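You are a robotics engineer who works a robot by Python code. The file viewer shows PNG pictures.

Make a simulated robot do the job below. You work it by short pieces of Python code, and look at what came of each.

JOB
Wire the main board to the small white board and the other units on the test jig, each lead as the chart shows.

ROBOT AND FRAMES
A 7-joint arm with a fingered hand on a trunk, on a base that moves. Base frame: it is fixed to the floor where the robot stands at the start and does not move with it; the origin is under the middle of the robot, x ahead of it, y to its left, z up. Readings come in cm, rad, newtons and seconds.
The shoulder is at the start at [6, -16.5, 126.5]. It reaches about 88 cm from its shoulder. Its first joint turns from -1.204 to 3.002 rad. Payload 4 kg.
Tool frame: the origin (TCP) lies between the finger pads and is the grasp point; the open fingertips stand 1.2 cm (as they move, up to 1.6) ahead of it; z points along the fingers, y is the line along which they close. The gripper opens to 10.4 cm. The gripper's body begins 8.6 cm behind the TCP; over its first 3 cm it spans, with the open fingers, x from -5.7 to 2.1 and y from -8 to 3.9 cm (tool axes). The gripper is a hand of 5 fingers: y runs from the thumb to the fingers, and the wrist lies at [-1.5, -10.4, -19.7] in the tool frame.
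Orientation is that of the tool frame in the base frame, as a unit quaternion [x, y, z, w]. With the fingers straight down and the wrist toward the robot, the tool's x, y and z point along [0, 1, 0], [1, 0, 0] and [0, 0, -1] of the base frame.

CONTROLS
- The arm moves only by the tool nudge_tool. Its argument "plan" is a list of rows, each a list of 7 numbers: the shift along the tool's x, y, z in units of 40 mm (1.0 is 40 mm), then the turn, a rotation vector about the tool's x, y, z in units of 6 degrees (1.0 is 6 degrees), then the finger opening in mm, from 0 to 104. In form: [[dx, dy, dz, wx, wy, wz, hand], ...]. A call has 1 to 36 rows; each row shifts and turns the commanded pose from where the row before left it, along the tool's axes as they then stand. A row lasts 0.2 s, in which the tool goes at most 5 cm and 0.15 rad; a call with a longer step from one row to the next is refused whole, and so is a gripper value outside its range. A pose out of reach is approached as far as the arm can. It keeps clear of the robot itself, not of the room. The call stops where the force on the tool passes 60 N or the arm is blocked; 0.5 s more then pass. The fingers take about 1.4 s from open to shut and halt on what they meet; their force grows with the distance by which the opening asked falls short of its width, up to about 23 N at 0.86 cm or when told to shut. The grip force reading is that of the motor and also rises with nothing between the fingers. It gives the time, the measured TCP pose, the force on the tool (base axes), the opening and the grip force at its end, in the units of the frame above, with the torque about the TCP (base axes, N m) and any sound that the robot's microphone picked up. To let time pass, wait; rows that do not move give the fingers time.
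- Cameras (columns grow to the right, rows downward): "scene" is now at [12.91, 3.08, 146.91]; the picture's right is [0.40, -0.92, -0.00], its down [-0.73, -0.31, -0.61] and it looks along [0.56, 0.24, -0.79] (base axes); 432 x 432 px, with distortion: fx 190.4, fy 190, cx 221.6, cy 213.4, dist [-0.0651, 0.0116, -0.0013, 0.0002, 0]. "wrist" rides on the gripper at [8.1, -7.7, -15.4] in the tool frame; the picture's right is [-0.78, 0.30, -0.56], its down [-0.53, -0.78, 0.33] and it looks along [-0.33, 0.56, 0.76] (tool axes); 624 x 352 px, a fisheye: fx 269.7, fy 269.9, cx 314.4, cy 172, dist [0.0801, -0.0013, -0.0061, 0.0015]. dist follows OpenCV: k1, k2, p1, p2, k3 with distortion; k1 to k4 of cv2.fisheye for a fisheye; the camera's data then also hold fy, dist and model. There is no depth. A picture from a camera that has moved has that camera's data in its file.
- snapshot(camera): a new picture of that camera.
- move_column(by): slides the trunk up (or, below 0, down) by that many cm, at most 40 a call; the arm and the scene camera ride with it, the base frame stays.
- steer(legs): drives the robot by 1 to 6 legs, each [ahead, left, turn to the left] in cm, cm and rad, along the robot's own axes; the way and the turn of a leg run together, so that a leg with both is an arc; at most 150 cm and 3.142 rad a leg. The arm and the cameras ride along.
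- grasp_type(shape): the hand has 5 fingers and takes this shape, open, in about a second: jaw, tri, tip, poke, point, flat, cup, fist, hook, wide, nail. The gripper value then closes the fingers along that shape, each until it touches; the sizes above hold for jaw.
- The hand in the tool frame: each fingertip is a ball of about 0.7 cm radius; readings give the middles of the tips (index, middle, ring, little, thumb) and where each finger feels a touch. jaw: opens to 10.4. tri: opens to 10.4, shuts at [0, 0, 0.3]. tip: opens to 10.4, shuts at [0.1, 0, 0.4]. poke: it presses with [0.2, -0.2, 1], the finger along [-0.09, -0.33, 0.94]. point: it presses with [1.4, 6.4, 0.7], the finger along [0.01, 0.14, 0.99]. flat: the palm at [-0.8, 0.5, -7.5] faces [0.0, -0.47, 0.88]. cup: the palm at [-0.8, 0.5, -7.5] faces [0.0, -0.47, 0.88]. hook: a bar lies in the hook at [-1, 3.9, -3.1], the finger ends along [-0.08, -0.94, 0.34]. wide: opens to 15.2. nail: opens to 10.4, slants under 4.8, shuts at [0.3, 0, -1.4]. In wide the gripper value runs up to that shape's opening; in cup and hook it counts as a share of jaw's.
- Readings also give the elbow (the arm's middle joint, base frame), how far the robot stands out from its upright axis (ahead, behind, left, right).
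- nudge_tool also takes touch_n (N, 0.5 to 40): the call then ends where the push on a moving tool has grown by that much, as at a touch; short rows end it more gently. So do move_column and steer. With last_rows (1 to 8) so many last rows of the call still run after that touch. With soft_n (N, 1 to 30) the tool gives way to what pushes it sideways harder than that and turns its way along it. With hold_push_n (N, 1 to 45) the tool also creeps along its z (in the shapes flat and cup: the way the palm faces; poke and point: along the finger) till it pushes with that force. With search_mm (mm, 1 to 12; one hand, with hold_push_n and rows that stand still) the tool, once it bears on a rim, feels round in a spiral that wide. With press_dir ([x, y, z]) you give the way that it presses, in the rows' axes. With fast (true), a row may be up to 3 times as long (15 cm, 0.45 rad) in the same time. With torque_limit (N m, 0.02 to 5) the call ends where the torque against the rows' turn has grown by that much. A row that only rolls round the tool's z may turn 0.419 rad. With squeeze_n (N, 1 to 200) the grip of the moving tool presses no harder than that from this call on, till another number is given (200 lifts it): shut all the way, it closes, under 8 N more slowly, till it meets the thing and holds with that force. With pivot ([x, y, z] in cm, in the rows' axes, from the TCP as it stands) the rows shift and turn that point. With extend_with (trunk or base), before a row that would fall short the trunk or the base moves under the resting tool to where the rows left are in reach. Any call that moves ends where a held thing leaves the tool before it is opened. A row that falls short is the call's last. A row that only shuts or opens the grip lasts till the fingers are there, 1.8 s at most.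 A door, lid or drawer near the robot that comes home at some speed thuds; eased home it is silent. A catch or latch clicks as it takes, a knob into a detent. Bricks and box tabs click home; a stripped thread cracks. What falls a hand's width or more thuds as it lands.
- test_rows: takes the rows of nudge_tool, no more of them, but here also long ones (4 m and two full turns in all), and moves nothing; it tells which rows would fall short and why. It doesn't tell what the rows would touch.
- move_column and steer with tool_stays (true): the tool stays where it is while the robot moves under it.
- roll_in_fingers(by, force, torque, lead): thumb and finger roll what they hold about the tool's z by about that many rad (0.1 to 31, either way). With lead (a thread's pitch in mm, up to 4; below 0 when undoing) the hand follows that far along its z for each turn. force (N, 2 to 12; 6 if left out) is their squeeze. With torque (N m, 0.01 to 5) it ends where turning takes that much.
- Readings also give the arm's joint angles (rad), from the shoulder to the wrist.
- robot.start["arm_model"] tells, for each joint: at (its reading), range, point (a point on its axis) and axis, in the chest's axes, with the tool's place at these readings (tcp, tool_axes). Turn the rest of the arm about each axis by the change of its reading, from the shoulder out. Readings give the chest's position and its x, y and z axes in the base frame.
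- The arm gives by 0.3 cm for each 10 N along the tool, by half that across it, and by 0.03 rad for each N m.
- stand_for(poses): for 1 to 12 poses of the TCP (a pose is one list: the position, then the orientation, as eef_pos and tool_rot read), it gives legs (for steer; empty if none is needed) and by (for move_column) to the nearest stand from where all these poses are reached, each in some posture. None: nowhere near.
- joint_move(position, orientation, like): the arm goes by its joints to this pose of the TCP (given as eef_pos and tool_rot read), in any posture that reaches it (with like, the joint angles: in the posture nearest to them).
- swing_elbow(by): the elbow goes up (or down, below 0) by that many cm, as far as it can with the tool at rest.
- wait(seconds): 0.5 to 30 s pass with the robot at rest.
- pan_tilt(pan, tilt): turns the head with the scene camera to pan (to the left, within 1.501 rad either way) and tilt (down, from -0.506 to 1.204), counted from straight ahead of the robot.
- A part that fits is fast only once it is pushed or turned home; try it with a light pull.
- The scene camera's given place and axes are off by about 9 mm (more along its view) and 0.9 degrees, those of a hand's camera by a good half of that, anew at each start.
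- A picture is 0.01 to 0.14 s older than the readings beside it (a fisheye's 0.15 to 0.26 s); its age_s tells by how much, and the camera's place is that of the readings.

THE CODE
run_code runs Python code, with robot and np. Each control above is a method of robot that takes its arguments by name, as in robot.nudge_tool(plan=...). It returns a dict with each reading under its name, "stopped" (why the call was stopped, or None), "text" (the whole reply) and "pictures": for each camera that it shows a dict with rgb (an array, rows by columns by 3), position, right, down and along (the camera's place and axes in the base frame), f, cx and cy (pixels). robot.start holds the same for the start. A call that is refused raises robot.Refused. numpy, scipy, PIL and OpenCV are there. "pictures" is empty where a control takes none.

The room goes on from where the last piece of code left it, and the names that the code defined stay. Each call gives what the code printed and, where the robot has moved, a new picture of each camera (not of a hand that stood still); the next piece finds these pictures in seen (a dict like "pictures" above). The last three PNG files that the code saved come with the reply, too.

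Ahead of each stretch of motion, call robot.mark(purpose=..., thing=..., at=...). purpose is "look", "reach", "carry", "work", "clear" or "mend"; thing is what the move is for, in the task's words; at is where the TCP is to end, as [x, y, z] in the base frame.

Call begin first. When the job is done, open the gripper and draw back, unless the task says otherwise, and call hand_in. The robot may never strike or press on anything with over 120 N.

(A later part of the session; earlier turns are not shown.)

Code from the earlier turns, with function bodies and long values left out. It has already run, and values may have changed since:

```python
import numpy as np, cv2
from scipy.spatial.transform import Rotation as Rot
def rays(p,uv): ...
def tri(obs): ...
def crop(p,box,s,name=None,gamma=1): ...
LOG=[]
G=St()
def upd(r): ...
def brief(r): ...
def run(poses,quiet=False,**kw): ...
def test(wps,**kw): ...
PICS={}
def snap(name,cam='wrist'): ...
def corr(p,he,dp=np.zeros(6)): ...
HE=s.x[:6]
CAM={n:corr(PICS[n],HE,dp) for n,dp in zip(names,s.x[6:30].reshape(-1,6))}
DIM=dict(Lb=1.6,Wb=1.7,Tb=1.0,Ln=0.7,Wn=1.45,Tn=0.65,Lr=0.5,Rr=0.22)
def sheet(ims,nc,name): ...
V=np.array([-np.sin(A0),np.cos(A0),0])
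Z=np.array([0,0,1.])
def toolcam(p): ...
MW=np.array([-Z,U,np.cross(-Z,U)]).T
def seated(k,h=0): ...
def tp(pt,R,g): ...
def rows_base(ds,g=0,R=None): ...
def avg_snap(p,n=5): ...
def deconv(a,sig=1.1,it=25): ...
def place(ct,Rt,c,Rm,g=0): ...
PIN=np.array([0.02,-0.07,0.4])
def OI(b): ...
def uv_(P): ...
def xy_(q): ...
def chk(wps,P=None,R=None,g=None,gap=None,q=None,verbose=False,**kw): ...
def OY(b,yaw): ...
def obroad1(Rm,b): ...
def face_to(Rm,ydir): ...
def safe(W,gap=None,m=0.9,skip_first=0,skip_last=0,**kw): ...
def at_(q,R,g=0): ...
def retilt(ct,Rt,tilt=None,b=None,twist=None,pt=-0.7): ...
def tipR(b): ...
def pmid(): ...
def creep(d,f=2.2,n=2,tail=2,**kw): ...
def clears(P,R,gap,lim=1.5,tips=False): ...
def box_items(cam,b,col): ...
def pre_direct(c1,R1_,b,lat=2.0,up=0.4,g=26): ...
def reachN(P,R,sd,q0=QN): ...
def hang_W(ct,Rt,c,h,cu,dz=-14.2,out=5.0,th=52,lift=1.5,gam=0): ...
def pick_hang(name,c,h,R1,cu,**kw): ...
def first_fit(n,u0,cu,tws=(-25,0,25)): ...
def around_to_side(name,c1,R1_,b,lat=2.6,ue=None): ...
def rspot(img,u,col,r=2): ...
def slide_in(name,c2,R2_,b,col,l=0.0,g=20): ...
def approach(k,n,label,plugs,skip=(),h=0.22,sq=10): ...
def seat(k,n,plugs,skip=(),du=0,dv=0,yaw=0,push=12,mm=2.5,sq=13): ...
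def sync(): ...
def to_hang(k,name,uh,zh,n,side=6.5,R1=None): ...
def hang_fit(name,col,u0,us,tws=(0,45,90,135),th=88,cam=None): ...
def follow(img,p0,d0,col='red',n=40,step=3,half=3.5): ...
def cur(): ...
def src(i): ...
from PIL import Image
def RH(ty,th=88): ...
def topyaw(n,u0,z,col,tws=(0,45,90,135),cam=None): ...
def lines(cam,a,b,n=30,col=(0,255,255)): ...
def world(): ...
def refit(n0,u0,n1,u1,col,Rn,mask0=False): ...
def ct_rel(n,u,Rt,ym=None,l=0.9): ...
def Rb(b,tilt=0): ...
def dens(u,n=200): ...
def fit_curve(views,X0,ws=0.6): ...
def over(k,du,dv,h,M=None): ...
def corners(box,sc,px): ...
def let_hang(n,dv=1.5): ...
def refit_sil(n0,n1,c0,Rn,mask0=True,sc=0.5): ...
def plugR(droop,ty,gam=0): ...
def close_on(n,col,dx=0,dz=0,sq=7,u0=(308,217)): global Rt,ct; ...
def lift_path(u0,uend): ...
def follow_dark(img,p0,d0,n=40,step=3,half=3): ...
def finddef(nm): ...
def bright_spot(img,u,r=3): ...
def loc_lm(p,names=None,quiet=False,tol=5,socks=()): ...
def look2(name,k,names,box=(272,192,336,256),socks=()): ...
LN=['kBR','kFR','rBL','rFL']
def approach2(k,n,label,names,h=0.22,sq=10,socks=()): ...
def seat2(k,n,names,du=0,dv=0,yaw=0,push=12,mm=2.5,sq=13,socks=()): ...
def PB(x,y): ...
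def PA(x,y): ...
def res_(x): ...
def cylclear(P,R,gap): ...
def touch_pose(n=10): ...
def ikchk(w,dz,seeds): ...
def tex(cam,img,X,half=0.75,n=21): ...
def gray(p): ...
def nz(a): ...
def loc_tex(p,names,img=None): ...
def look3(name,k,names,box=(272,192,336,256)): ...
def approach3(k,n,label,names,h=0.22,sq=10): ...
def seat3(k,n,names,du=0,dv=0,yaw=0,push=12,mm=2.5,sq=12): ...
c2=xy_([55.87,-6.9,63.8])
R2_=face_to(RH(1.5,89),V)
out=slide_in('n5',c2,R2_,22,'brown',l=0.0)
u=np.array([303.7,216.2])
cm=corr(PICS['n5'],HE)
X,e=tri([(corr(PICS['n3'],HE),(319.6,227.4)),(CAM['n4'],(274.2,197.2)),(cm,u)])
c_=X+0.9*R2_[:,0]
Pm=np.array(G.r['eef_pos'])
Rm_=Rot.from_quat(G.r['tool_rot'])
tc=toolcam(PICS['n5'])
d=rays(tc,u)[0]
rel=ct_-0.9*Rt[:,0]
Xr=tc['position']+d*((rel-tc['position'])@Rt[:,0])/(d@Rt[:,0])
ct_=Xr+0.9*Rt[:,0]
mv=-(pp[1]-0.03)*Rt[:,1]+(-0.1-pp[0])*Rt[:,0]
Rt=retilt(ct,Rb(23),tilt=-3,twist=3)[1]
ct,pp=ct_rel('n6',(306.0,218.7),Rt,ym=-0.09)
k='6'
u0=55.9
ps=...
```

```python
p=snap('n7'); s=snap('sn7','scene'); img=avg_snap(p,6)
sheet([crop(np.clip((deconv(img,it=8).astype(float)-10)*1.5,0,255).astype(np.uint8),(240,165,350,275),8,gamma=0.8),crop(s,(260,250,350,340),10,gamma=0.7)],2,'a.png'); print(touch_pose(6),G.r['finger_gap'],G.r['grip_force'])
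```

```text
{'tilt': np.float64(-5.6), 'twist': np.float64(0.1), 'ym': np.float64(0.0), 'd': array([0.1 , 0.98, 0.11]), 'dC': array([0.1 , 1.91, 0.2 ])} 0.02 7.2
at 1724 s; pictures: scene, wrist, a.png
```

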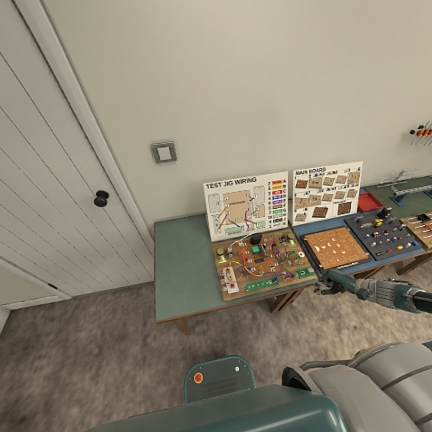

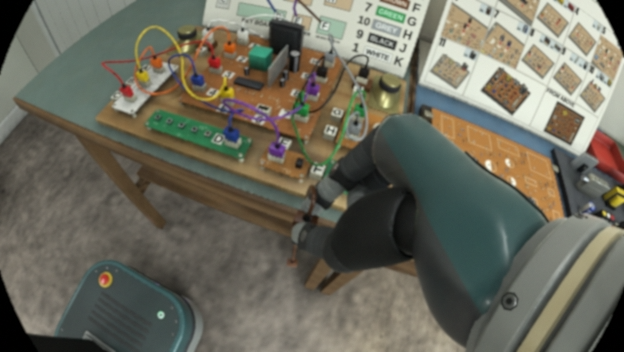

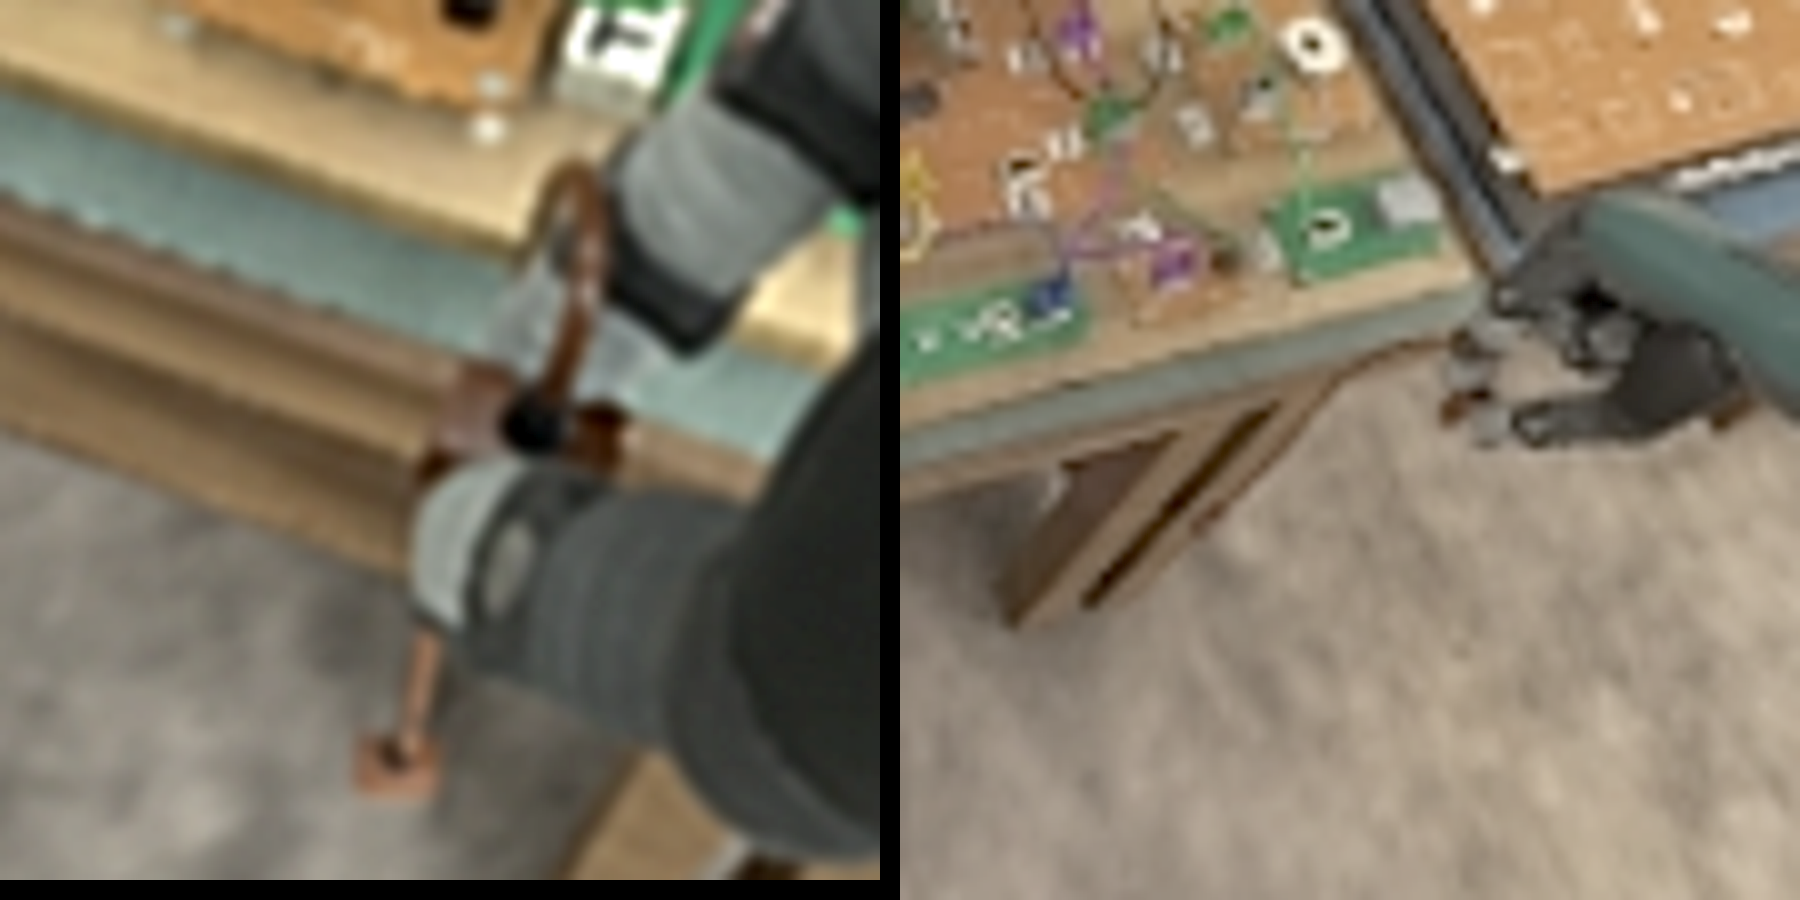

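```python
sync(); ct,pp=ct_rel('n7',(306.3,217.9),Rt,ym=-0.05); print(ct,pp); hv=place(ct,Rt,seated(k,0.71+0.7),MW); RA=hv[1]
W=[at_([105.5,-7,88.5],OI(27)),at_([105.5,-1.5,88.8],OI(25)),at_([100.5,4,88.8],RA),at_([95.3,6.3,87],RA),at_([93.3,6.6,84.6],RA),hv]
ps=safe(W,gap=7,v=1.8,acc=3,m=0.9,smooth=1.5); chk(W,gap=7); t=test(W+[place(ct,Rt,seated(k,-0.3),MW)]); print(t[:100])
if ps and t.startswith('every'):
    r=run(ps,touch_n=5); print(r['fingertips']); p=snap('tmp'); p=snap('n8'); s=snap('sn8','scene'); sheet([crop(p,(200,130,420,352),4,gamma=0.7),crop(s,(250,235,335,320),10,gamma=0.7)],2,'b.png')
```

```text
[-0.1  -0.05  0.9 ] [-0.52  0.06  0.11]
rows 18 clear [9, 8.6, 7.76, 6.9, 6.3, 6.14, 6.21, 6.54, 6.64, 6.17, 5.68, 4.94, 4.34, 3.84, 3.38, 2.77, 1.98, 1.7] every row is in reach OK
rows 10 clear [8.82, 7.38, 6.24, 6.31, 6.63, 5.53, 4.38, 3.23, 2.47, 1.7] min (1.7, 'S6', [0.0, -1.2, 0.4]) arm (13.8, 'SE') ik 0.0 margin 0.75 q [ 0.35  1.09 -1.16  1.36 -0.48  0.08  2.13]
every row is in reach
fingertips at the last pose, as now bent (base frame): [[92.3, 11.8, 82.1], [9
t 1735.2 | eef_pos [92.64, 10.77, 84.07] | tool_rot [-0.002, 0.98, 0.028, -0.199] | wrist_force [-0.1, 0.4, -0.3] | wrist_torque [-0.03, -0.02, 0.04] | finger_gap 0.02 | grip_force 6.9 | joint angles [0.339, 1.108, -1.148, 1.386, -0.48, 0.066, 2.128] | elbow [107.19, -22.33, 124.34]
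   >> None ['touch: [[0.11, 0.54, 0.5], -, -, -, [-0.02, -0.5, 0.4]]', "joints allow a turn about the tool's z of: [3.316, -1.396]"]
   err [-0.05 -0.11 -0.03] [ 0.19 -0.03 -0.1 ]
[[0.09, 0.83, 0.49], [-0.79, -0.25, -5.89], [-2.48, -0.36, -6.47], [-3.72, -0.57, -6.97], [-0.01, -1.08, 0.29]]
at 1736 s; pictures: scene, wrist, b.png
```

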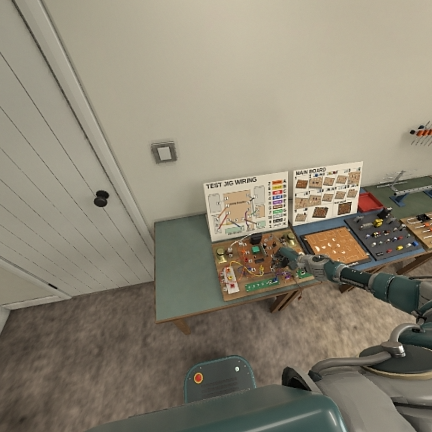

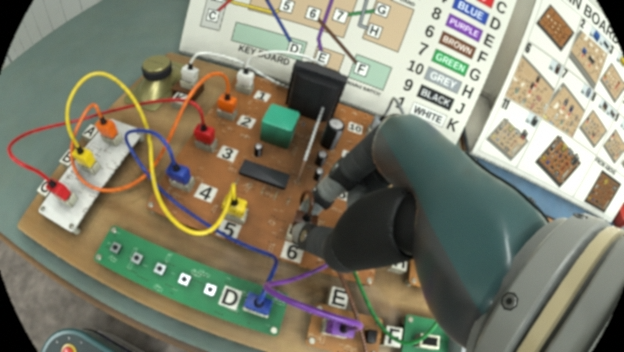

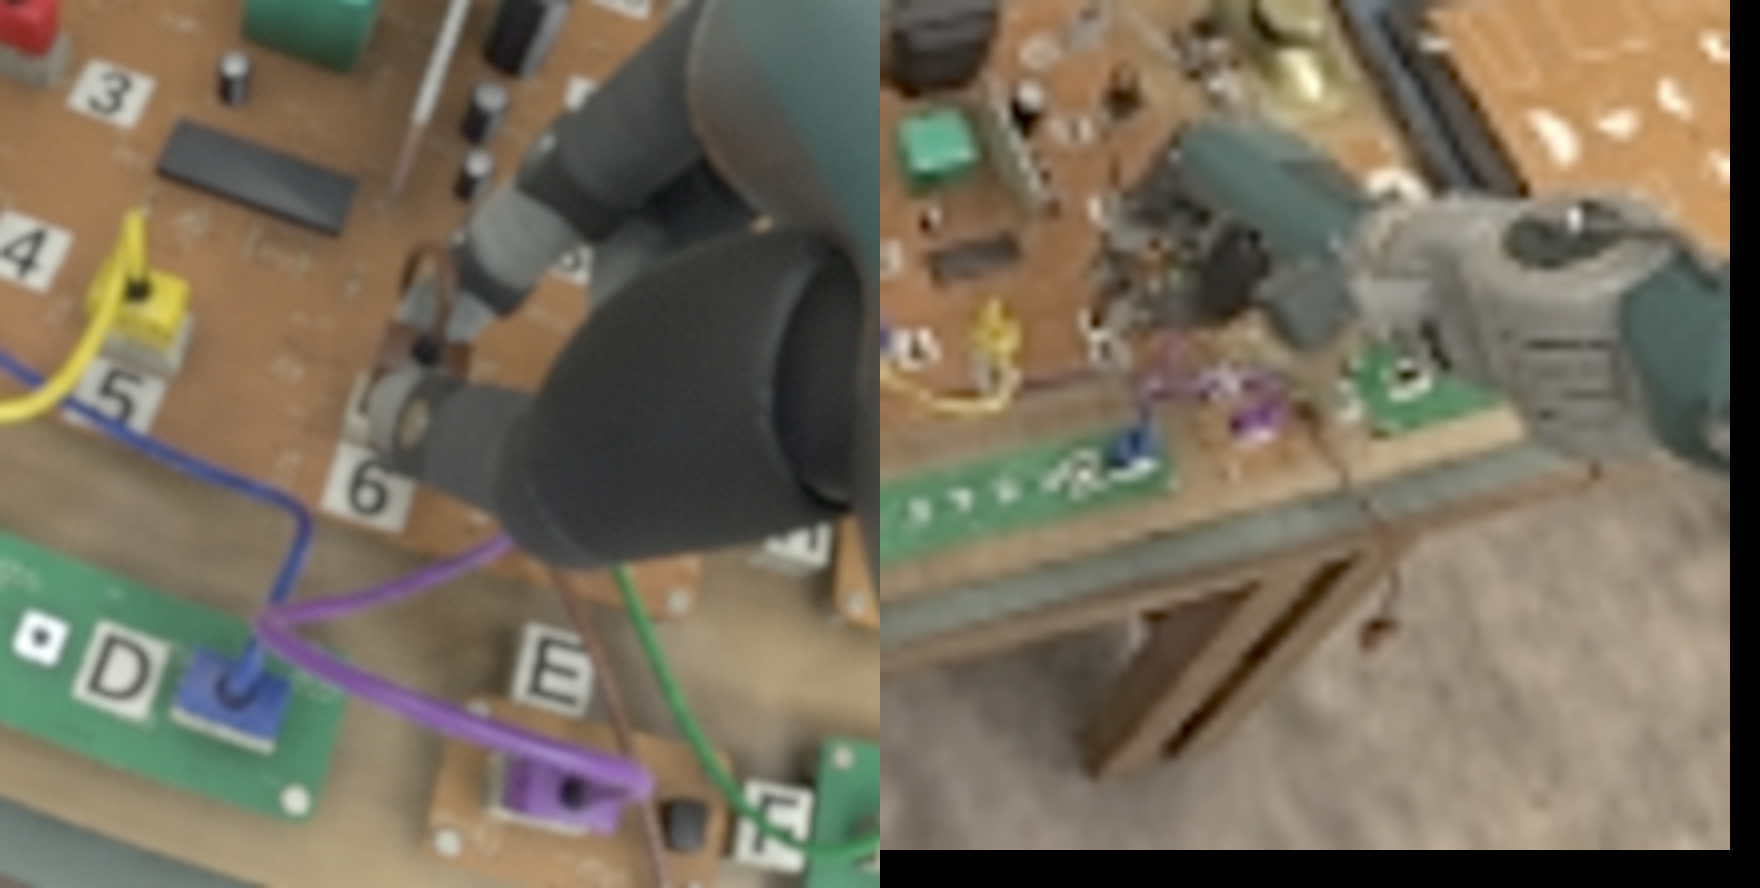

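```python
import inspect
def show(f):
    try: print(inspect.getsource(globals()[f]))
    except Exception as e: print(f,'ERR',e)
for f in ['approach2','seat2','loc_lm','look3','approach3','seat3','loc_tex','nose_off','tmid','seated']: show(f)
print(LN)
```

```text
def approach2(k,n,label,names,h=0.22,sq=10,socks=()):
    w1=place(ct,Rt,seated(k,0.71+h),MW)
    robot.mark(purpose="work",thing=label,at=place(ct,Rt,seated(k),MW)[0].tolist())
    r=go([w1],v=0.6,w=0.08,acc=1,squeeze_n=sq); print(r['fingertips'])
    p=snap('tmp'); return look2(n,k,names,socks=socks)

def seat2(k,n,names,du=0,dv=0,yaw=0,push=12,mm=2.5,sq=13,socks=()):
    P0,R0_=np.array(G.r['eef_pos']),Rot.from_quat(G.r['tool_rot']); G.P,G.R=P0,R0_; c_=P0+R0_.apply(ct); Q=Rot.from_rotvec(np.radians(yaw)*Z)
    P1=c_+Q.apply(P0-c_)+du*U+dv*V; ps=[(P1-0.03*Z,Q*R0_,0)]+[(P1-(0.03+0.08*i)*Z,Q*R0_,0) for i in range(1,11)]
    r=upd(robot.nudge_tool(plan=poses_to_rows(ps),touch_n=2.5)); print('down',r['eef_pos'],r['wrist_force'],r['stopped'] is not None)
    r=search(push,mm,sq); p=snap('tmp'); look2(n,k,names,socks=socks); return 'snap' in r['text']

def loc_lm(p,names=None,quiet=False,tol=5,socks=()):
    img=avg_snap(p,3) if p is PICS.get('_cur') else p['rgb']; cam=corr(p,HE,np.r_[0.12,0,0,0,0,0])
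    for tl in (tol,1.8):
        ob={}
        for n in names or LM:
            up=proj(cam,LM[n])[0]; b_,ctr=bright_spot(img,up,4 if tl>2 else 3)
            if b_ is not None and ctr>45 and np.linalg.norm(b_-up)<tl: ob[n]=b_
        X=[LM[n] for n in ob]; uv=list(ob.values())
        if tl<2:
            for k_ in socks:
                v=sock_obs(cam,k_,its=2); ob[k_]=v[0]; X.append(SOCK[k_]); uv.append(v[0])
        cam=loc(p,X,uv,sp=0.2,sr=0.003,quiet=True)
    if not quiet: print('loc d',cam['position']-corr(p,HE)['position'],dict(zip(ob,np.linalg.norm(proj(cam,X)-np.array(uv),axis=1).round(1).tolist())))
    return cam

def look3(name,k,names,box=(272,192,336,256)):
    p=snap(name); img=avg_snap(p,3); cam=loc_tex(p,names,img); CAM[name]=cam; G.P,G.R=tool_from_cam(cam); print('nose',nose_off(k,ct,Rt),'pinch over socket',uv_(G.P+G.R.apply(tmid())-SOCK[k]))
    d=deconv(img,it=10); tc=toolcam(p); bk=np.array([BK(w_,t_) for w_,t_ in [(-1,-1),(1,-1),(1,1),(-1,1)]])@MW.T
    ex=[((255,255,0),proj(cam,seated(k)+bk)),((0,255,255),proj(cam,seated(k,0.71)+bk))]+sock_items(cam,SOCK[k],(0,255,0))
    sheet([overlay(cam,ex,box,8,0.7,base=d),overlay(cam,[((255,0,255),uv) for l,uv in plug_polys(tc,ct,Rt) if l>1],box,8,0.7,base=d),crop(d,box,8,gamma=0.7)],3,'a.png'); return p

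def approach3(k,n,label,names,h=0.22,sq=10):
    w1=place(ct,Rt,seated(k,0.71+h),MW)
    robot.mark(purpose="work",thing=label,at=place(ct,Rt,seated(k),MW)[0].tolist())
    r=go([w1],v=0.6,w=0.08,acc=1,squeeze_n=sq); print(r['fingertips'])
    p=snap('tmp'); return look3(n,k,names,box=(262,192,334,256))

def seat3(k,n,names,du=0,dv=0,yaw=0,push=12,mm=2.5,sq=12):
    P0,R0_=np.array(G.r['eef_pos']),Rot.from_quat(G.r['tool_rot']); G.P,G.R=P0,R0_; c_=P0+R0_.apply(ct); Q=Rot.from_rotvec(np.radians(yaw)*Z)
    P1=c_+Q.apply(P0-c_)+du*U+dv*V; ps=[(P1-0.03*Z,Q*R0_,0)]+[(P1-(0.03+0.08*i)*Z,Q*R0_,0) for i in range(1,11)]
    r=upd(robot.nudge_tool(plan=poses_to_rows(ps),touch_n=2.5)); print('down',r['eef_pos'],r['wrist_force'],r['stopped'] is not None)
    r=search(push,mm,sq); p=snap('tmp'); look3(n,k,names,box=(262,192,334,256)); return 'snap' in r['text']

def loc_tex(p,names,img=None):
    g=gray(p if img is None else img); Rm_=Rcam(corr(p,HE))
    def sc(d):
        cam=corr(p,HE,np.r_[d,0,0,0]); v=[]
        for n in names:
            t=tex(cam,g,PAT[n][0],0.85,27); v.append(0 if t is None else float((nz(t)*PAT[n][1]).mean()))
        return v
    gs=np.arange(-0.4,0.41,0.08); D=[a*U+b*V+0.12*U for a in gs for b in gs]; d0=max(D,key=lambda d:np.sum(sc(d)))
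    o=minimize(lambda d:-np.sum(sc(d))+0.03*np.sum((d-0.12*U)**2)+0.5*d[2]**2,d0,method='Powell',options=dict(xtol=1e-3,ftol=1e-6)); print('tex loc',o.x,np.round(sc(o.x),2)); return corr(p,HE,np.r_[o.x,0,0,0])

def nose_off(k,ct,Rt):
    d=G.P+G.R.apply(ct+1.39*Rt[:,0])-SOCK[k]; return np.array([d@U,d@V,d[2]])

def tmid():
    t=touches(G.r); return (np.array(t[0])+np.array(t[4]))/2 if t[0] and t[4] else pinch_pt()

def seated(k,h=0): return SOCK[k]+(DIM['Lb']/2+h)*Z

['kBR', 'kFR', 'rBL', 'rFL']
at 1736 s; pictures: none, as the robot has not moved
```

```python
p=look2('n9',k,LN)
Image.fromarray(p['rgb']).resize((1248,704)).save('b.png')
```

```text
loc d [ 0.1   0.   -0.24] {'kFR': 0.1, 'rBL': 0.4, 'rFL': 0.2}
nose [ 0.04 -0.12  0.61] pinch over socket [ 0.08 -0.09  2.47]
at 1736 s; pictures: a.png, b.png
```

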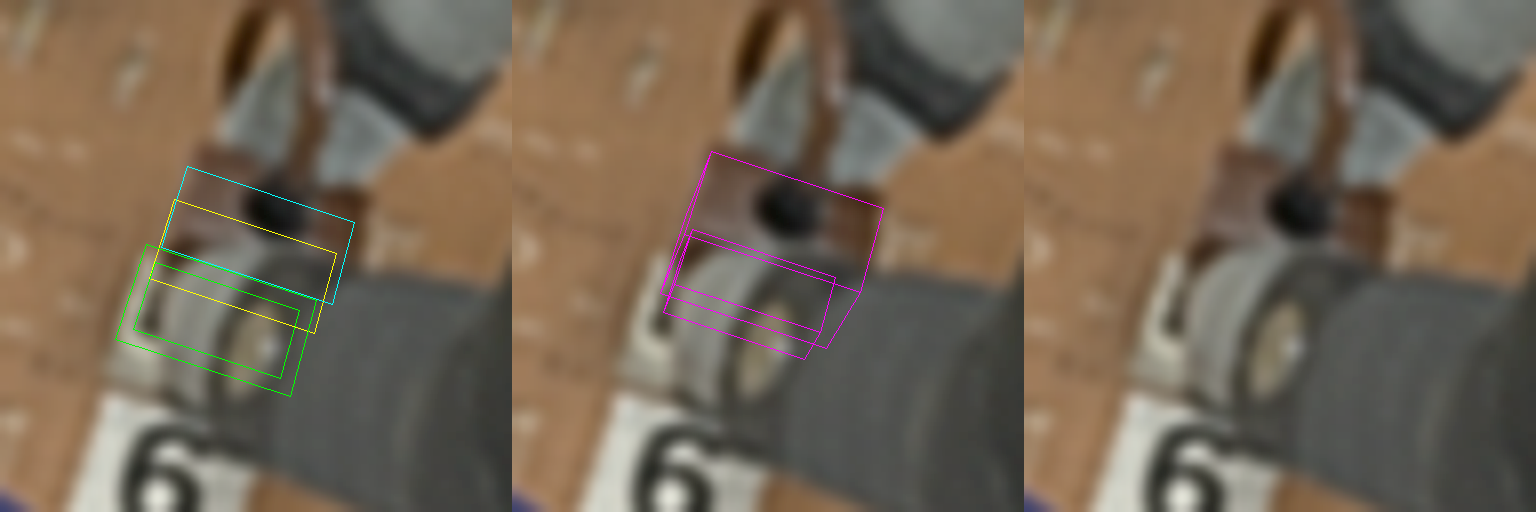

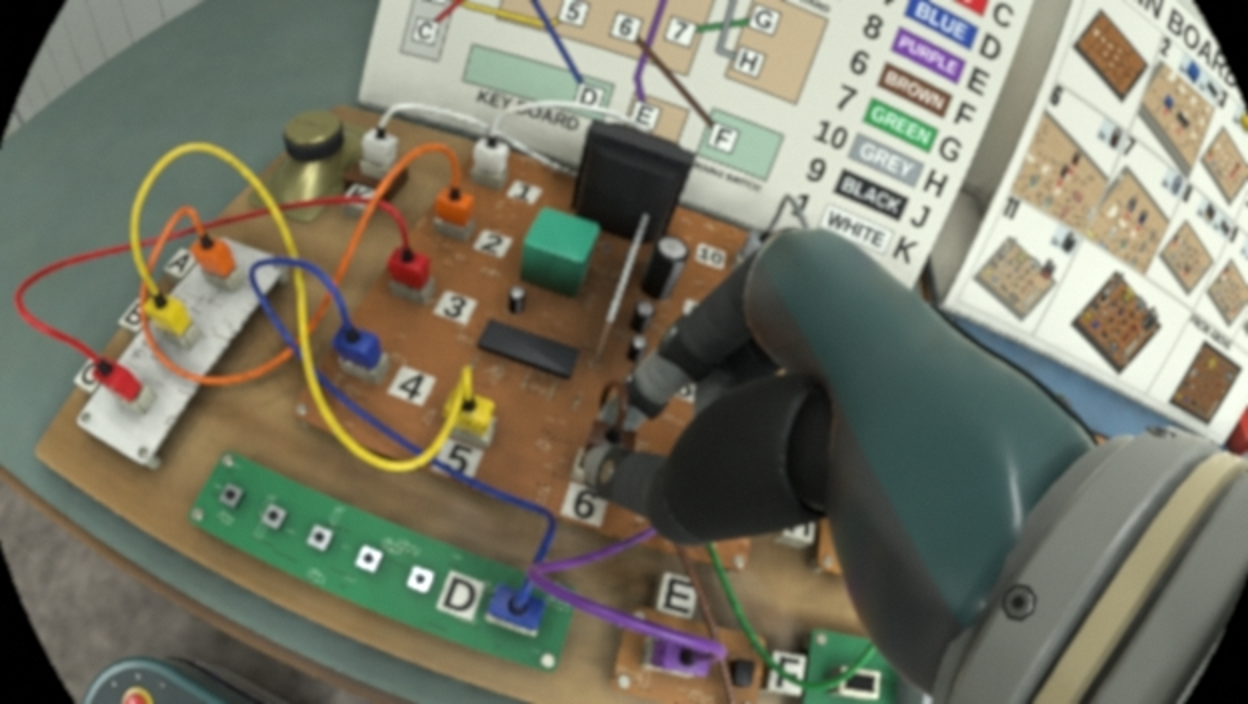

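```python
p=approach2(k,'n10',"brown lead, plug into socket 6",LN,sq=9)
```

```text
t 1736.2 | eef_pos [92.57, 10.85, 83.91] | tool_rot [-0.002, 0.98, 0.028, -0.199] | wrist_force [0.7, -0.2, -0.5] | wrist_torque [0.01, -0.01, 0.01] | finger_gap 0.02 | grip_force 9.0 | joint angles [0.337, 1.096, -1.145, 1.372, -0.482, 0.07, 2.124] | elbow [106.73, -22.15, 124.13]
   >> None ['touch: [[0.08, 0.43, 0.53], -, -, -, [0.06, -0.51, 0.42]]', "joints allow a turn about the tool's z of: [3.316, -1.396]"]
   err [-0.12 -0.03  0.29] [ 0.19 -0.03 -0.1 ]
[[0.09, 0.83, 0.49], [-0.79, -0.25, -5.89], [-2.48, -0.36, -6.47], [-3.72, -0.57, -6.97], [-0.11, -1.01, 0.33]]
loc d [ 0.12 -0.08 -0.08] {'kFR': 0.1, 'rBL': 0.0, 'rFL': 0.1}
nose [-0.08  0.03  0.34] pinch over socket [-0.08  0.01  2.18]
at 1736 s; pictures: scene, wrist, a.png
```

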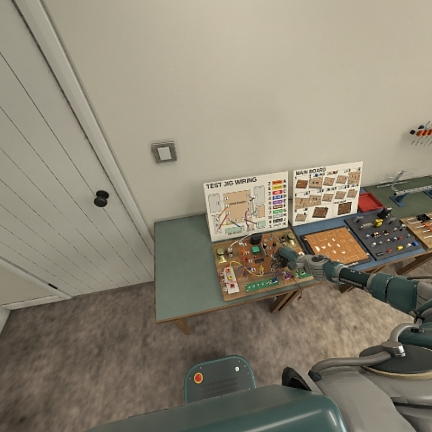

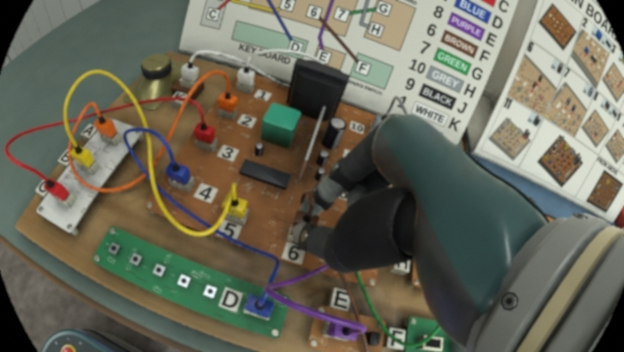

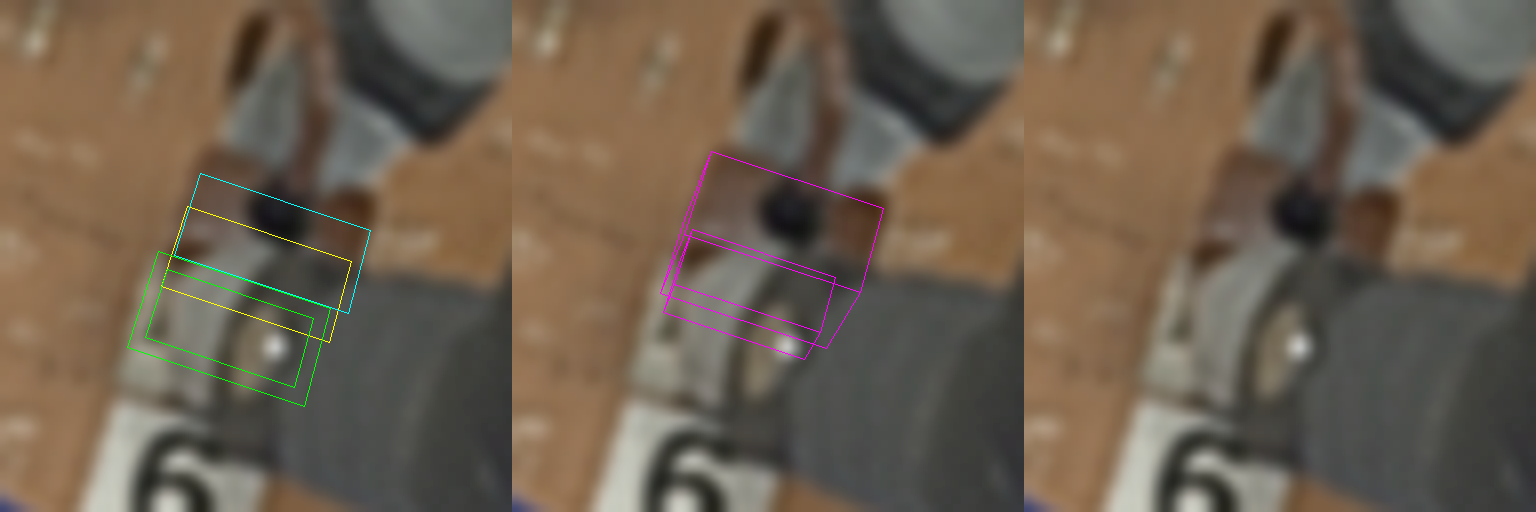

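```python
ok=seat2(k,'n11',LN,0.05,-0.03,sq=11); print(ok)
```

```text
down [92.6, 10.92, 83.1] [0.1, 0.0, 1.1] True
t 1756.4 | eef_pos [92.61, 10.96, 82.73] | tool_rot [-0.005, 0.979, 0.027, -0.2] | wrist_force [-0.5, 1.7, 2.0] | wrist_torque [0.02, -0.01, -0.01] | finger_gap 0.02 | grip_force 11.0 | joint angles [0.319, 1.065, -1.117, 1.323, -0.443, 0.099, 2.061] | elbow [106.22, -22.29, 122.93]
   >> None ['mean force: [0.08, -0.14, 5.96]', 'touch: [[0.12, 0.42, 0.49], -, -, -, [-0.02, -0.49, 0.37]]', "joints allow a turn about the tool's z of: [3.142, -1.222]", 'the tool went since the first touch: [0.0, 0.02, -0.22]']
[[0.07, 0.79, 0.49], [-0.79, -0.25, -5.89], [-2.48, -0.36, -6.47], [-3.72, -0.57, -6.97], [0.01, -1.01, 0.44]]
loc d [0.03 0.04 0.04] {'kBR': 0.4, 'kFR': 0.6, 'rFL': 0.1}
nose [-0.02  0.09 -0.61] pinch over socket [0.02 0.07 1.27]
False
at 1756 s; pictures: scene, wrist, a.png
```

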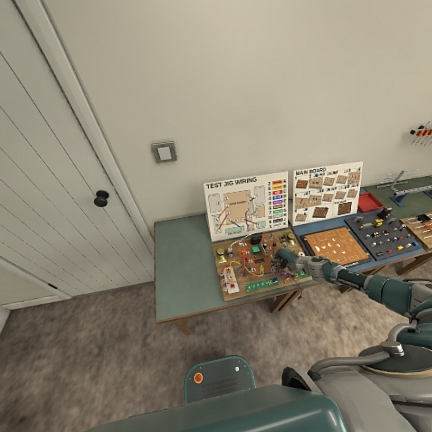

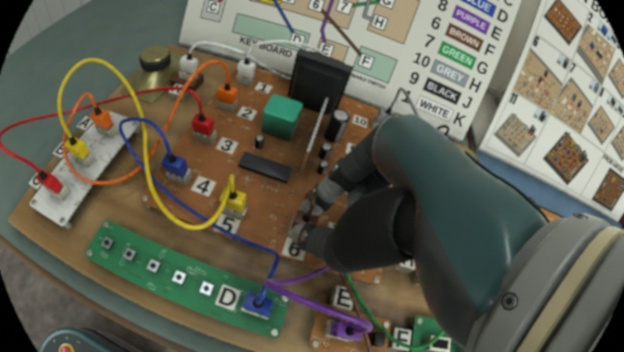

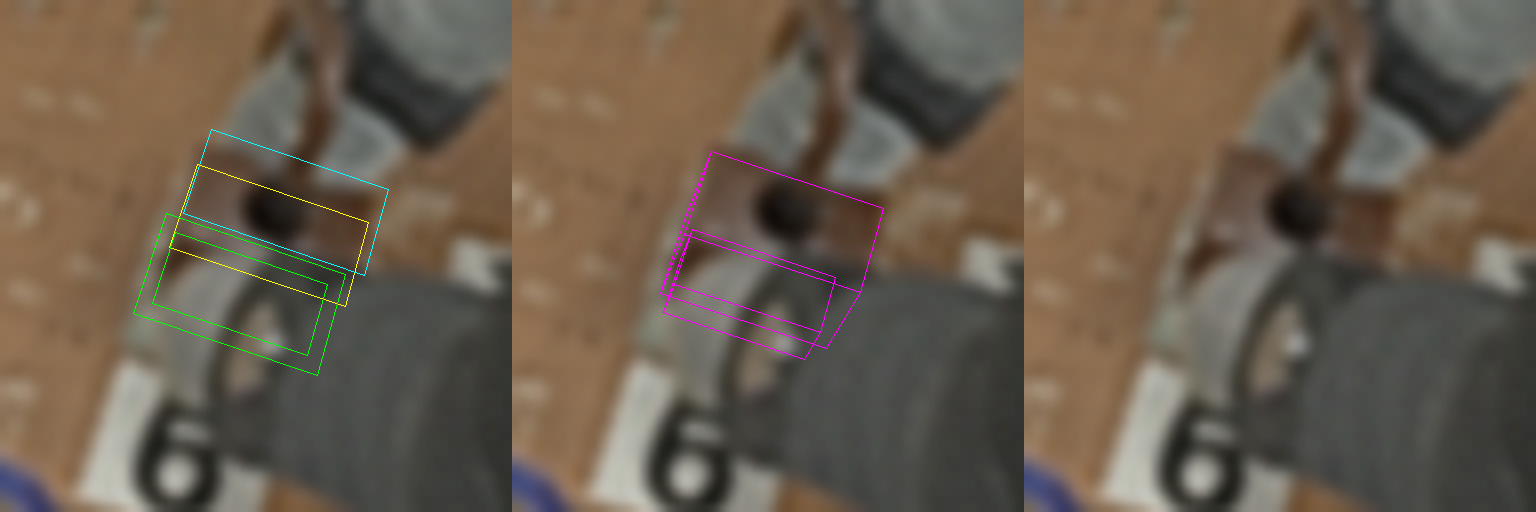

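```python
print(G.r['text']); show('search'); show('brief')
import re
n=0
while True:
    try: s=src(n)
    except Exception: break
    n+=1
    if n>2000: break
print(n)
```

```text
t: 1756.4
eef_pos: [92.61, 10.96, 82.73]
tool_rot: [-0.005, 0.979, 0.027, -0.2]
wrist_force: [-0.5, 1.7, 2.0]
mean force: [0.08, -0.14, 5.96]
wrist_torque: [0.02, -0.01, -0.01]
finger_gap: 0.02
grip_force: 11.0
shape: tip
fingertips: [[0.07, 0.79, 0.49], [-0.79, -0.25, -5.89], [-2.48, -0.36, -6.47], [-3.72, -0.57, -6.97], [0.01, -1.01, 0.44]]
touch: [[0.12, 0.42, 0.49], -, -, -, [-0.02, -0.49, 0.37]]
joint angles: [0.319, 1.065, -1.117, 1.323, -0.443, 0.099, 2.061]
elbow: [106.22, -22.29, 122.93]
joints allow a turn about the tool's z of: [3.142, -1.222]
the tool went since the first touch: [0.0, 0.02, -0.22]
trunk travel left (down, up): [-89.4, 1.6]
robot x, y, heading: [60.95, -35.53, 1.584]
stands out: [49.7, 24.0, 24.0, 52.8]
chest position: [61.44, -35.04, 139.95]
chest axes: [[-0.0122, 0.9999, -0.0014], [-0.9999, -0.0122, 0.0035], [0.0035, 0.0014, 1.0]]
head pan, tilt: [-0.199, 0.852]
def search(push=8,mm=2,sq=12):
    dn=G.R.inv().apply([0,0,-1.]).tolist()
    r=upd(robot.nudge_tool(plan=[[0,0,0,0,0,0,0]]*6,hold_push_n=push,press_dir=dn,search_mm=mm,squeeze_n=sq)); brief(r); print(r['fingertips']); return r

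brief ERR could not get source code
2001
at 1756 s; pictures: none, as the robot has not moved
```

```python
last=[i for i in range(0,600) if (src(i) or '')]
print(last[-1] if last else None)
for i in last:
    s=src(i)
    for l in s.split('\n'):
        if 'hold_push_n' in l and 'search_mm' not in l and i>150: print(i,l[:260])
```

```text
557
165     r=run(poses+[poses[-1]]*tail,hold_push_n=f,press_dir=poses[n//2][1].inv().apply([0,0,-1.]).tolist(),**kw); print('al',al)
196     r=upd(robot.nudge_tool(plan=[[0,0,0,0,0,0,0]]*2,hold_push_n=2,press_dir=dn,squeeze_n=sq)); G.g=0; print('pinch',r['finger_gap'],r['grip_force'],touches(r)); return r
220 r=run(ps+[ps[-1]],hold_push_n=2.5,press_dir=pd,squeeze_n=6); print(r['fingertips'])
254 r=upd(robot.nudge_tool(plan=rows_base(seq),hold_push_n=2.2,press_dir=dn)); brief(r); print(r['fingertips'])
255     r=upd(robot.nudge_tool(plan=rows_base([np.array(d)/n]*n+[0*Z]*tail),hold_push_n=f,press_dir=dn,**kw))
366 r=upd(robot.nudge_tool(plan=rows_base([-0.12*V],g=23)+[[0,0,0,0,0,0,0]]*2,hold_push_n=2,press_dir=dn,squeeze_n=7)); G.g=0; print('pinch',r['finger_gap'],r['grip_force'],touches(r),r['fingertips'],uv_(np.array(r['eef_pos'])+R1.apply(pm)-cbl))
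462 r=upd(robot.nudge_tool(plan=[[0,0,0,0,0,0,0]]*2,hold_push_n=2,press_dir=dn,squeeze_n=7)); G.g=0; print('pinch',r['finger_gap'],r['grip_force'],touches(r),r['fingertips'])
at 1756 s; pictures: none, as the robot has not moved
```

```python
sync()
robot.mark(purpose="work",thing="brown lead, press plug home in socket 6",at=(G.P-0.2*Z).tolist())
dn=G.R.inv().apply([0,0,-1.]).tolist()
r=upd(robot.nudge_tool(plan=[[0,0,0,0,0,0,0]]*6,hold_push_n=12,press_dir=dn,squeeze_n=12)); brief(r); print(r['fingertips'])
p=snap('tmp'); p=look2('n12',k,LN)
```

```text
t 1757.8 | eef_pos [92.99, 11.1, 82.43] | tool_rot [0.0, 0.98, 0.028, -0.198] | wrist_force [5.1, 0.2, 12.3] | wrist_torque [-0.05, -0.06, -0.15] | finger_gap 0.02 | grip_force 12.1 | joint angles [0.312, 1.054, -1.105, 1.302, -0.442, 0.103, 2.053] | elbow [106.14, -22.14, 122.85]
   >> None ['mean force: [4.29, 0.97, 8.17]', 'touch: [[1.25, 0.23, 0.55], -, -, -, [0.53, -0.72, 0.39]]', "joints allow a turn about the tool's z of: [3.142, -1.222]"]
[[1.2, 0.59, 0.58], [-0.79, -0.25, -5.89], [-2.48, -0.36, -6.47], [-3.72, -0.57, -6.97], [0.38, -1.21, 0.42]]
loc d [ 0.08  0.04 -0.07] {'kBR': 0.1, 'kFR': 0.2, 'rFL': 0.1}
nose [ 0.55  0.08 -1.05] pinch over socket [-0.22 -0.12  1.11]
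at 1758 s; pictures: scene, wrist, a.png
```

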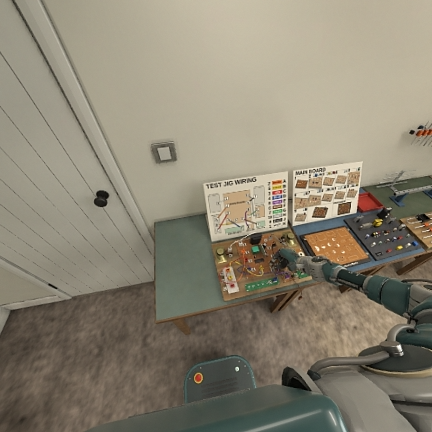

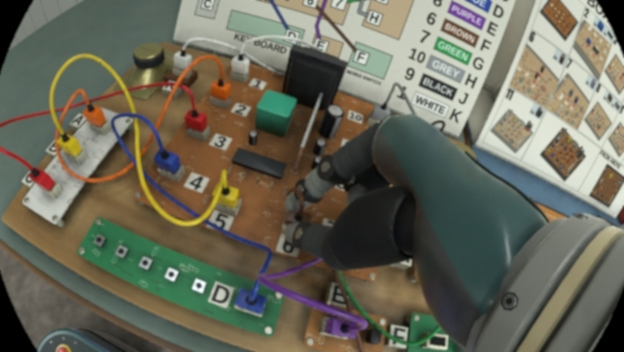

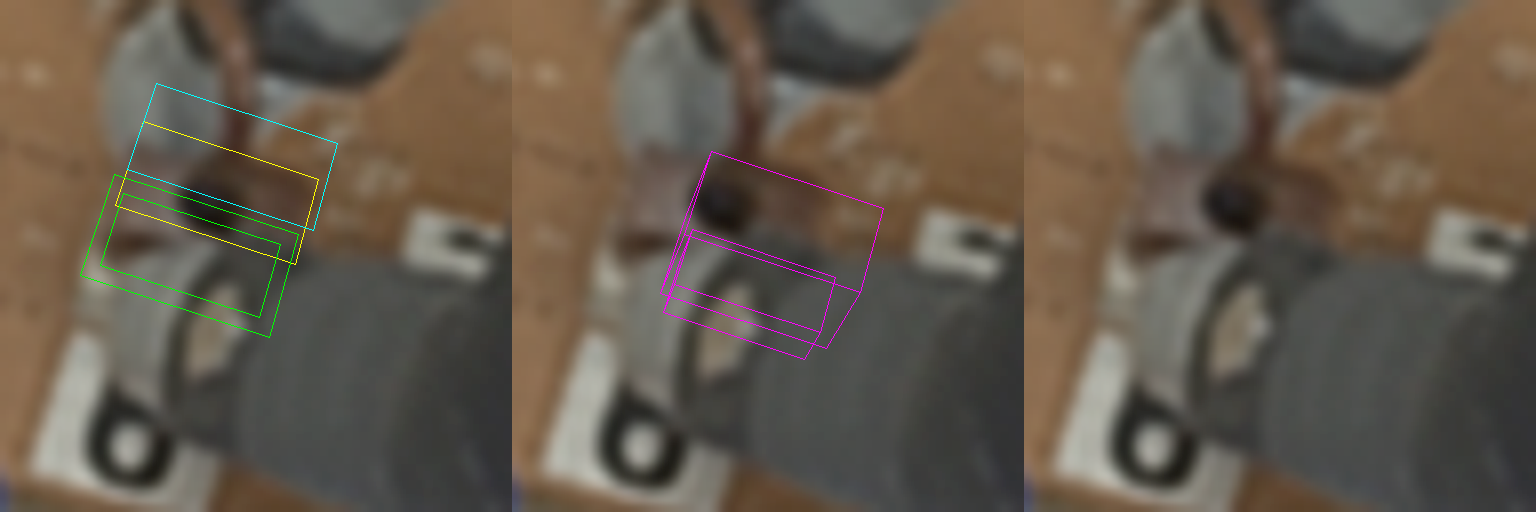

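```python
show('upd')
print(type(LOG),len(LOG))
for l in LOG[-5:]:
    print(type(l), (l if not isinstance(l,dict) else {k_:l[k_] for k_ in l if k_ in('t','eef_pos','wrist_force','stopped','heard','text')}))
box=(262,182,346,266)
ims=[crop(deconv(PICS[n_]['rgb'],it=8),box,6,gamma=0.65) for n_ in ['n10','n11']]+[crop(deconv(avg_snap(PICS['n12'],5),it=12),box,6,gamma=0.65)]
sheet(ims,3,'a.png')
```

```text
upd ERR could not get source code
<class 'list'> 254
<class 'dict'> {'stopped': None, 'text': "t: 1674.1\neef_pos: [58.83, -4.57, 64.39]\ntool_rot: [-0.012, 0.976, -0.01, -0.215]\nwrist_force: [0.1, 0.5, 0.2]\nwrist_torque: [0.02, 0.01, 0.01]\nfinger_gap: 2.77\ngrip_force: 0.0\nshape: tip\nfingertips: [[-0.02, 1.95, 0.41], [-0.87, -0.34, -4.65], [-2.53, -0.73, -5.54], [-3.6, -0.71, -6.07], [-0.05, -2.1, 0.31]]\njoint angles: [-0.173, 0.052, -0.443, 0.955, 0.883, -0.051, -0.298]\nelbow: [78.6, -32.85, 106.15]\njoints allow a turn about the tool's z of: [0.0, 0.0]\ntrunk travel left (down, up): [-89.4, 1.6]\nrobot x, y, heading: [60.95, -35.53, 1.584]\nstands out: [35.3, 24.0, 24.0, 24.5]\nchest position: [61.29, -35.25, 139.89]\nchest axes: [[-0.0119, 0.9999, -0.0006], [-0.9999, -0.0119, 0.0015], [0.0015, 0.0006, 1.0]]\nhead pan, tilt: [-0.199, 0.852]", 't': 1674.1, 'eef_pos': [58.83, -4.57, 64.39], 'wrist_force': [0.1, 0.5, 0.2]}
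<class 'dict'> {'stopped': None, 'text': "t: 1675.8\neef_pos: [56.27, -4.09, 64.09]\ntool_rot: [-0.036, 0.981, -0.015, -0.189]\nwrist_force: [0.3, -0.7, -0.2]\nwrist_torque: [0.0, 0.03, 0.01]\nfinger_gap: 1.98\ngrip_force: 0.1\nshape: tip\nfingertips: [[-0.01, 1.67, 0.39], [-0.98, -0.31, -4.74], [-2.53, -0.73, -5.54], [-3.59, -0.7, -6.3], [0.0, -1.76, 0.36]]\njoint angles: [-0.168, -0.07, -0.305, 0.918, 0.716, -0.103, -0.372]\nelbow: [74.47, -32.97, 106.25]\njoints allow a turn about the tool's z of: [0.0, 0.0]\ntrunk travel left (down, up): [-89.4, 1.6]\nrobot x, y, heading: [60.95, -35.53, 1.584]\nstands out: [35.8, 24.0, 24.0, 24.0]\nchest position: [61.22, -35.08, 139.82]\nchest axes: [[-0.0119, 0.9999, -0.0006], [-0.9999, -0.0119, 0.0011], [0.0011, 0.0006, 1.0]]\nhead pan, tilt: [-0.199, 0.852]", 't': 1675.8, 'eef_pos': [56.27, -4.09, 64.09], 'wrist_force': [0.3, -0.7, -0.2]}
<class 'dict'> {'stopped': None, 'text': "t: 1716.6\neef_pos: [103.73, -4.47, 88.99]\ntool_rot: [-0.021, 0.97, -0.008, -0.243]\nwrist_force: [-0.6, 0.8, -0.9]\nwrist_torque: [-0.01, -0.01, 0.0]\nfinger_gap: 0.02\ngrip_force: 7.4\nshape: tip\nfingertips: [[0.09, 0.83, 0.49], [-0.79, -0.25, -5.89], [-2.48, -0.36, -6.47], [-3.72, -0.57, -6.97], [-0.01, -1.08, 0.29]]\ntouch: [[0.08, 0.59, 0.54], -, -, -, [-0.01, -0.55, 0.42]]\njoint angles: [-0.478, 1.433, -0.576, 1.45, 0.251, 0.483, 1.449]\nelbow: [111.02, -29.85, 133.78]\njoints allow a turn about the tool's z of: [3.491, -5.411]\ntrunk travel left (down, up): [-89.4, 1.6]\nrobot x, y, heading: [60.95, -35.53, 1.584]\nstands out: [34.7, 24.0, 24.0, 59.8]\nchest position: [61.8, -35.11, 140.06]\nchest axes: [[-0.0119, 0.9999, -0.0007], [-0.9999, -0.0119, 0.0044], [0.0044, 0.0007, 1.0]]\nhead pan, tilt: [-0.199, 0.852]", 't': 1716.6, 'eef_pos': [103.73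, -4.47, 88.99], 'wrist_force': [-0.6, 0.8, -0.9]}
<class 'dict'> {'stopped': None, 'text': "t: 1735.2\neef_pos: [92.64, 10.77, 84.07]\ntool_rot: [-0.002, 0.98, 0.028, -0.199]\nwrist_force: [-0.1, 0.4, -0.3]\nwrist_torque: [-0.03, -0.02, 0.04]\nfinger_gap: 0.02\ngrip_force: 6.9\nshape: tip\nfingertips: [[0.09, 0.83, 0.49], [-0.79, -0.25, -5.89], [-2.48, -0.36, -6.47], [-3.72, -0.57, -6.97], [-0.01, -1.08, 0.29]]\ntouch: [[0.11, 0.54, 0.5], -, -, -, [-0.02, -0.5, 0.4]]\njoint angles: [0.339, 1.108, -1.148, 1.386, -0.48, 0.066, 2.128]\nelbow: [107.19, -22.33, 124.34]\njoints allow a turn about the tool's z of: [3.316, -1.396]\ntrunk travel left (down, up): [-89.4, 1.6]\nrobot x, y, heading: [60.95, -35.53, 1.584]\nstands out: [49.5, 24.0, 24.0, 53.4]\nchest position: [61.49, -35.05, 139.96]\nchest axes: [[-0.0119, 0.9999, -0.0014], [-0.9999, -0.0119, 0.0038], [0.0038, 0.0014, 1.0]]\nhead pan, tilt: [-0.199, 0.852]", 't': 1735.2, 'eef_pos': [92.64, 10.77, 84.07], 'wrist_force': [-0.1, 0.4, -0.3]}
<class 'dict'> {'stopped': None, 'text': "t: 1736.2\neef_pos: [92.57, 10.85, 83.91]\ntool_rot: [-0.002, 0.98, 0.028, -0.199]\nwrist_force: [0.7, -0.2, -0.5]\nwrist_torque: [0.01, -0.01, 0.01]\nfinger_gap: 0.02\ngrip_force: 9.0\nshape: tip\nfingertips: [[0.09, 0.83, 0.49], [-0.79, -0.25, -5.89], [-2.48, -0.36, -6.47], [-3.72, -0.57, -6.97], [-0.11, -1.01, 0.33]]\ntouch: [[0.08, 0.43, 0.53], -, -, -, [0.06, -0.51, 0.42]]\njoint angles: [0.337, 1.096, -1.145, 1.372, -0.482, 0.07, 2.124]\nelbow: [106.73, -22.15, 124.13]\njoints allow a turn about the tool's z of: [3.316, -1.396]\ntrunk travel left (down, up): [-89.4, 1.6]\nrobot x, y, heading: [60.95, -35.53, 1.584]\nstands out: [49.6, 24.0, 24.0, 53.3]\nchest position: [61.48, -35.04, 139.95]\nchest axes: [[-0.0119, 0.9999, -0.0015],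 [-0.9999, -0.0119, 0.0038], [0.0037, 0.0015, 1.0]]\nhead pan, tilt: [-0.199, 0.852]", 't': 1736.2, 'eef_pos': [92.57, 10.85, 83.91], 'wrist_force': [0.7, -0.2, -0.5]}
at 1758 s; pictures: a.png
```

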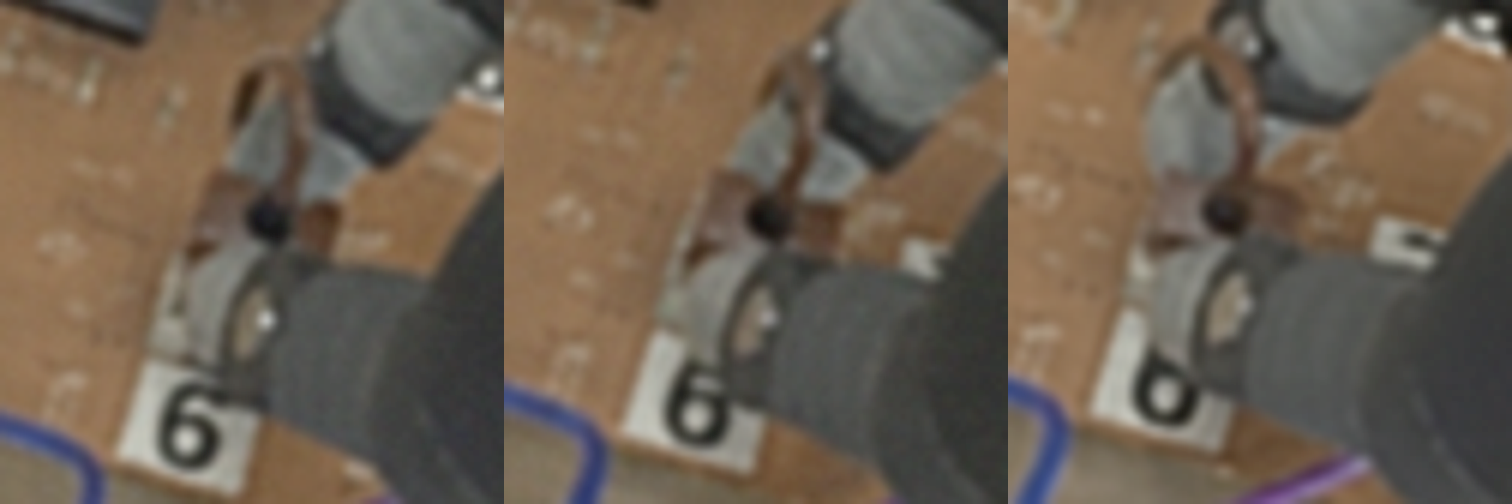

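```python
sync()
robot.mark(purpose="mend",thing="brown lead, ease plug off socket 6 and test it",at=[92.6,10.95,83.2])
R_=G.R
r=upd(robot.nudge_tool(plan=rows_base([np.array([-0.2,-0.07,0.15])]*2+[0*Z]),squeeze_n=9)); brief(r); print(r['fingertips'])
p=snap('tmp'); p=look2('n13',k,LN); print(DIM)
```

```text
t 1758.9 | eef_pos [92.39, 10.77, 82.64] | tool_rot [-0.004, 0.98, 0.028, -0.199] | wrist_force [0.4, 1.6, 8.9] | wrist_torque [0.03, -0.04, 0.03] | finger_gap 0.02 | grip_force 8.6 | joint angles [0.309, 1.059, -1.11, 1.326, -0.44, 0.089, 2.053] | elbow [106.32, -22.38, 122.71]
   >> None ['touch: [[0.04, 0.48, 0.5], -, -, -, [-0.09, -0.26, 0.41]]', "joints allow a turn about the tool's z of: [3.142, -1.222]"]
[[0.08, 0.95, 0.53], [-0.79, -0.25, -5.89], [-2.48, -0.36, -6.47], [-3.72, -0.57, -6.97], [-0.13, -0.98, 0.33]]
loc d [ 0.17  0.   -0.03] {'kBR': 0.0, 'kFR': 0.1, 'rFL': 0.1}
nose [-0.31 -0.08 -0.85] pinch over socket [-0.2   0.04  0.98]
{'Lb': 1.36, 'Wb': 1.59, 'Tb': 0.84, 'Ln': 0.71, 'Wn': 1.4, 'Tn': 0.58, 'Lr': 0.5, 'Rr': 0.2}
at 1759 s; pictures: scene, wrist, a.png
```

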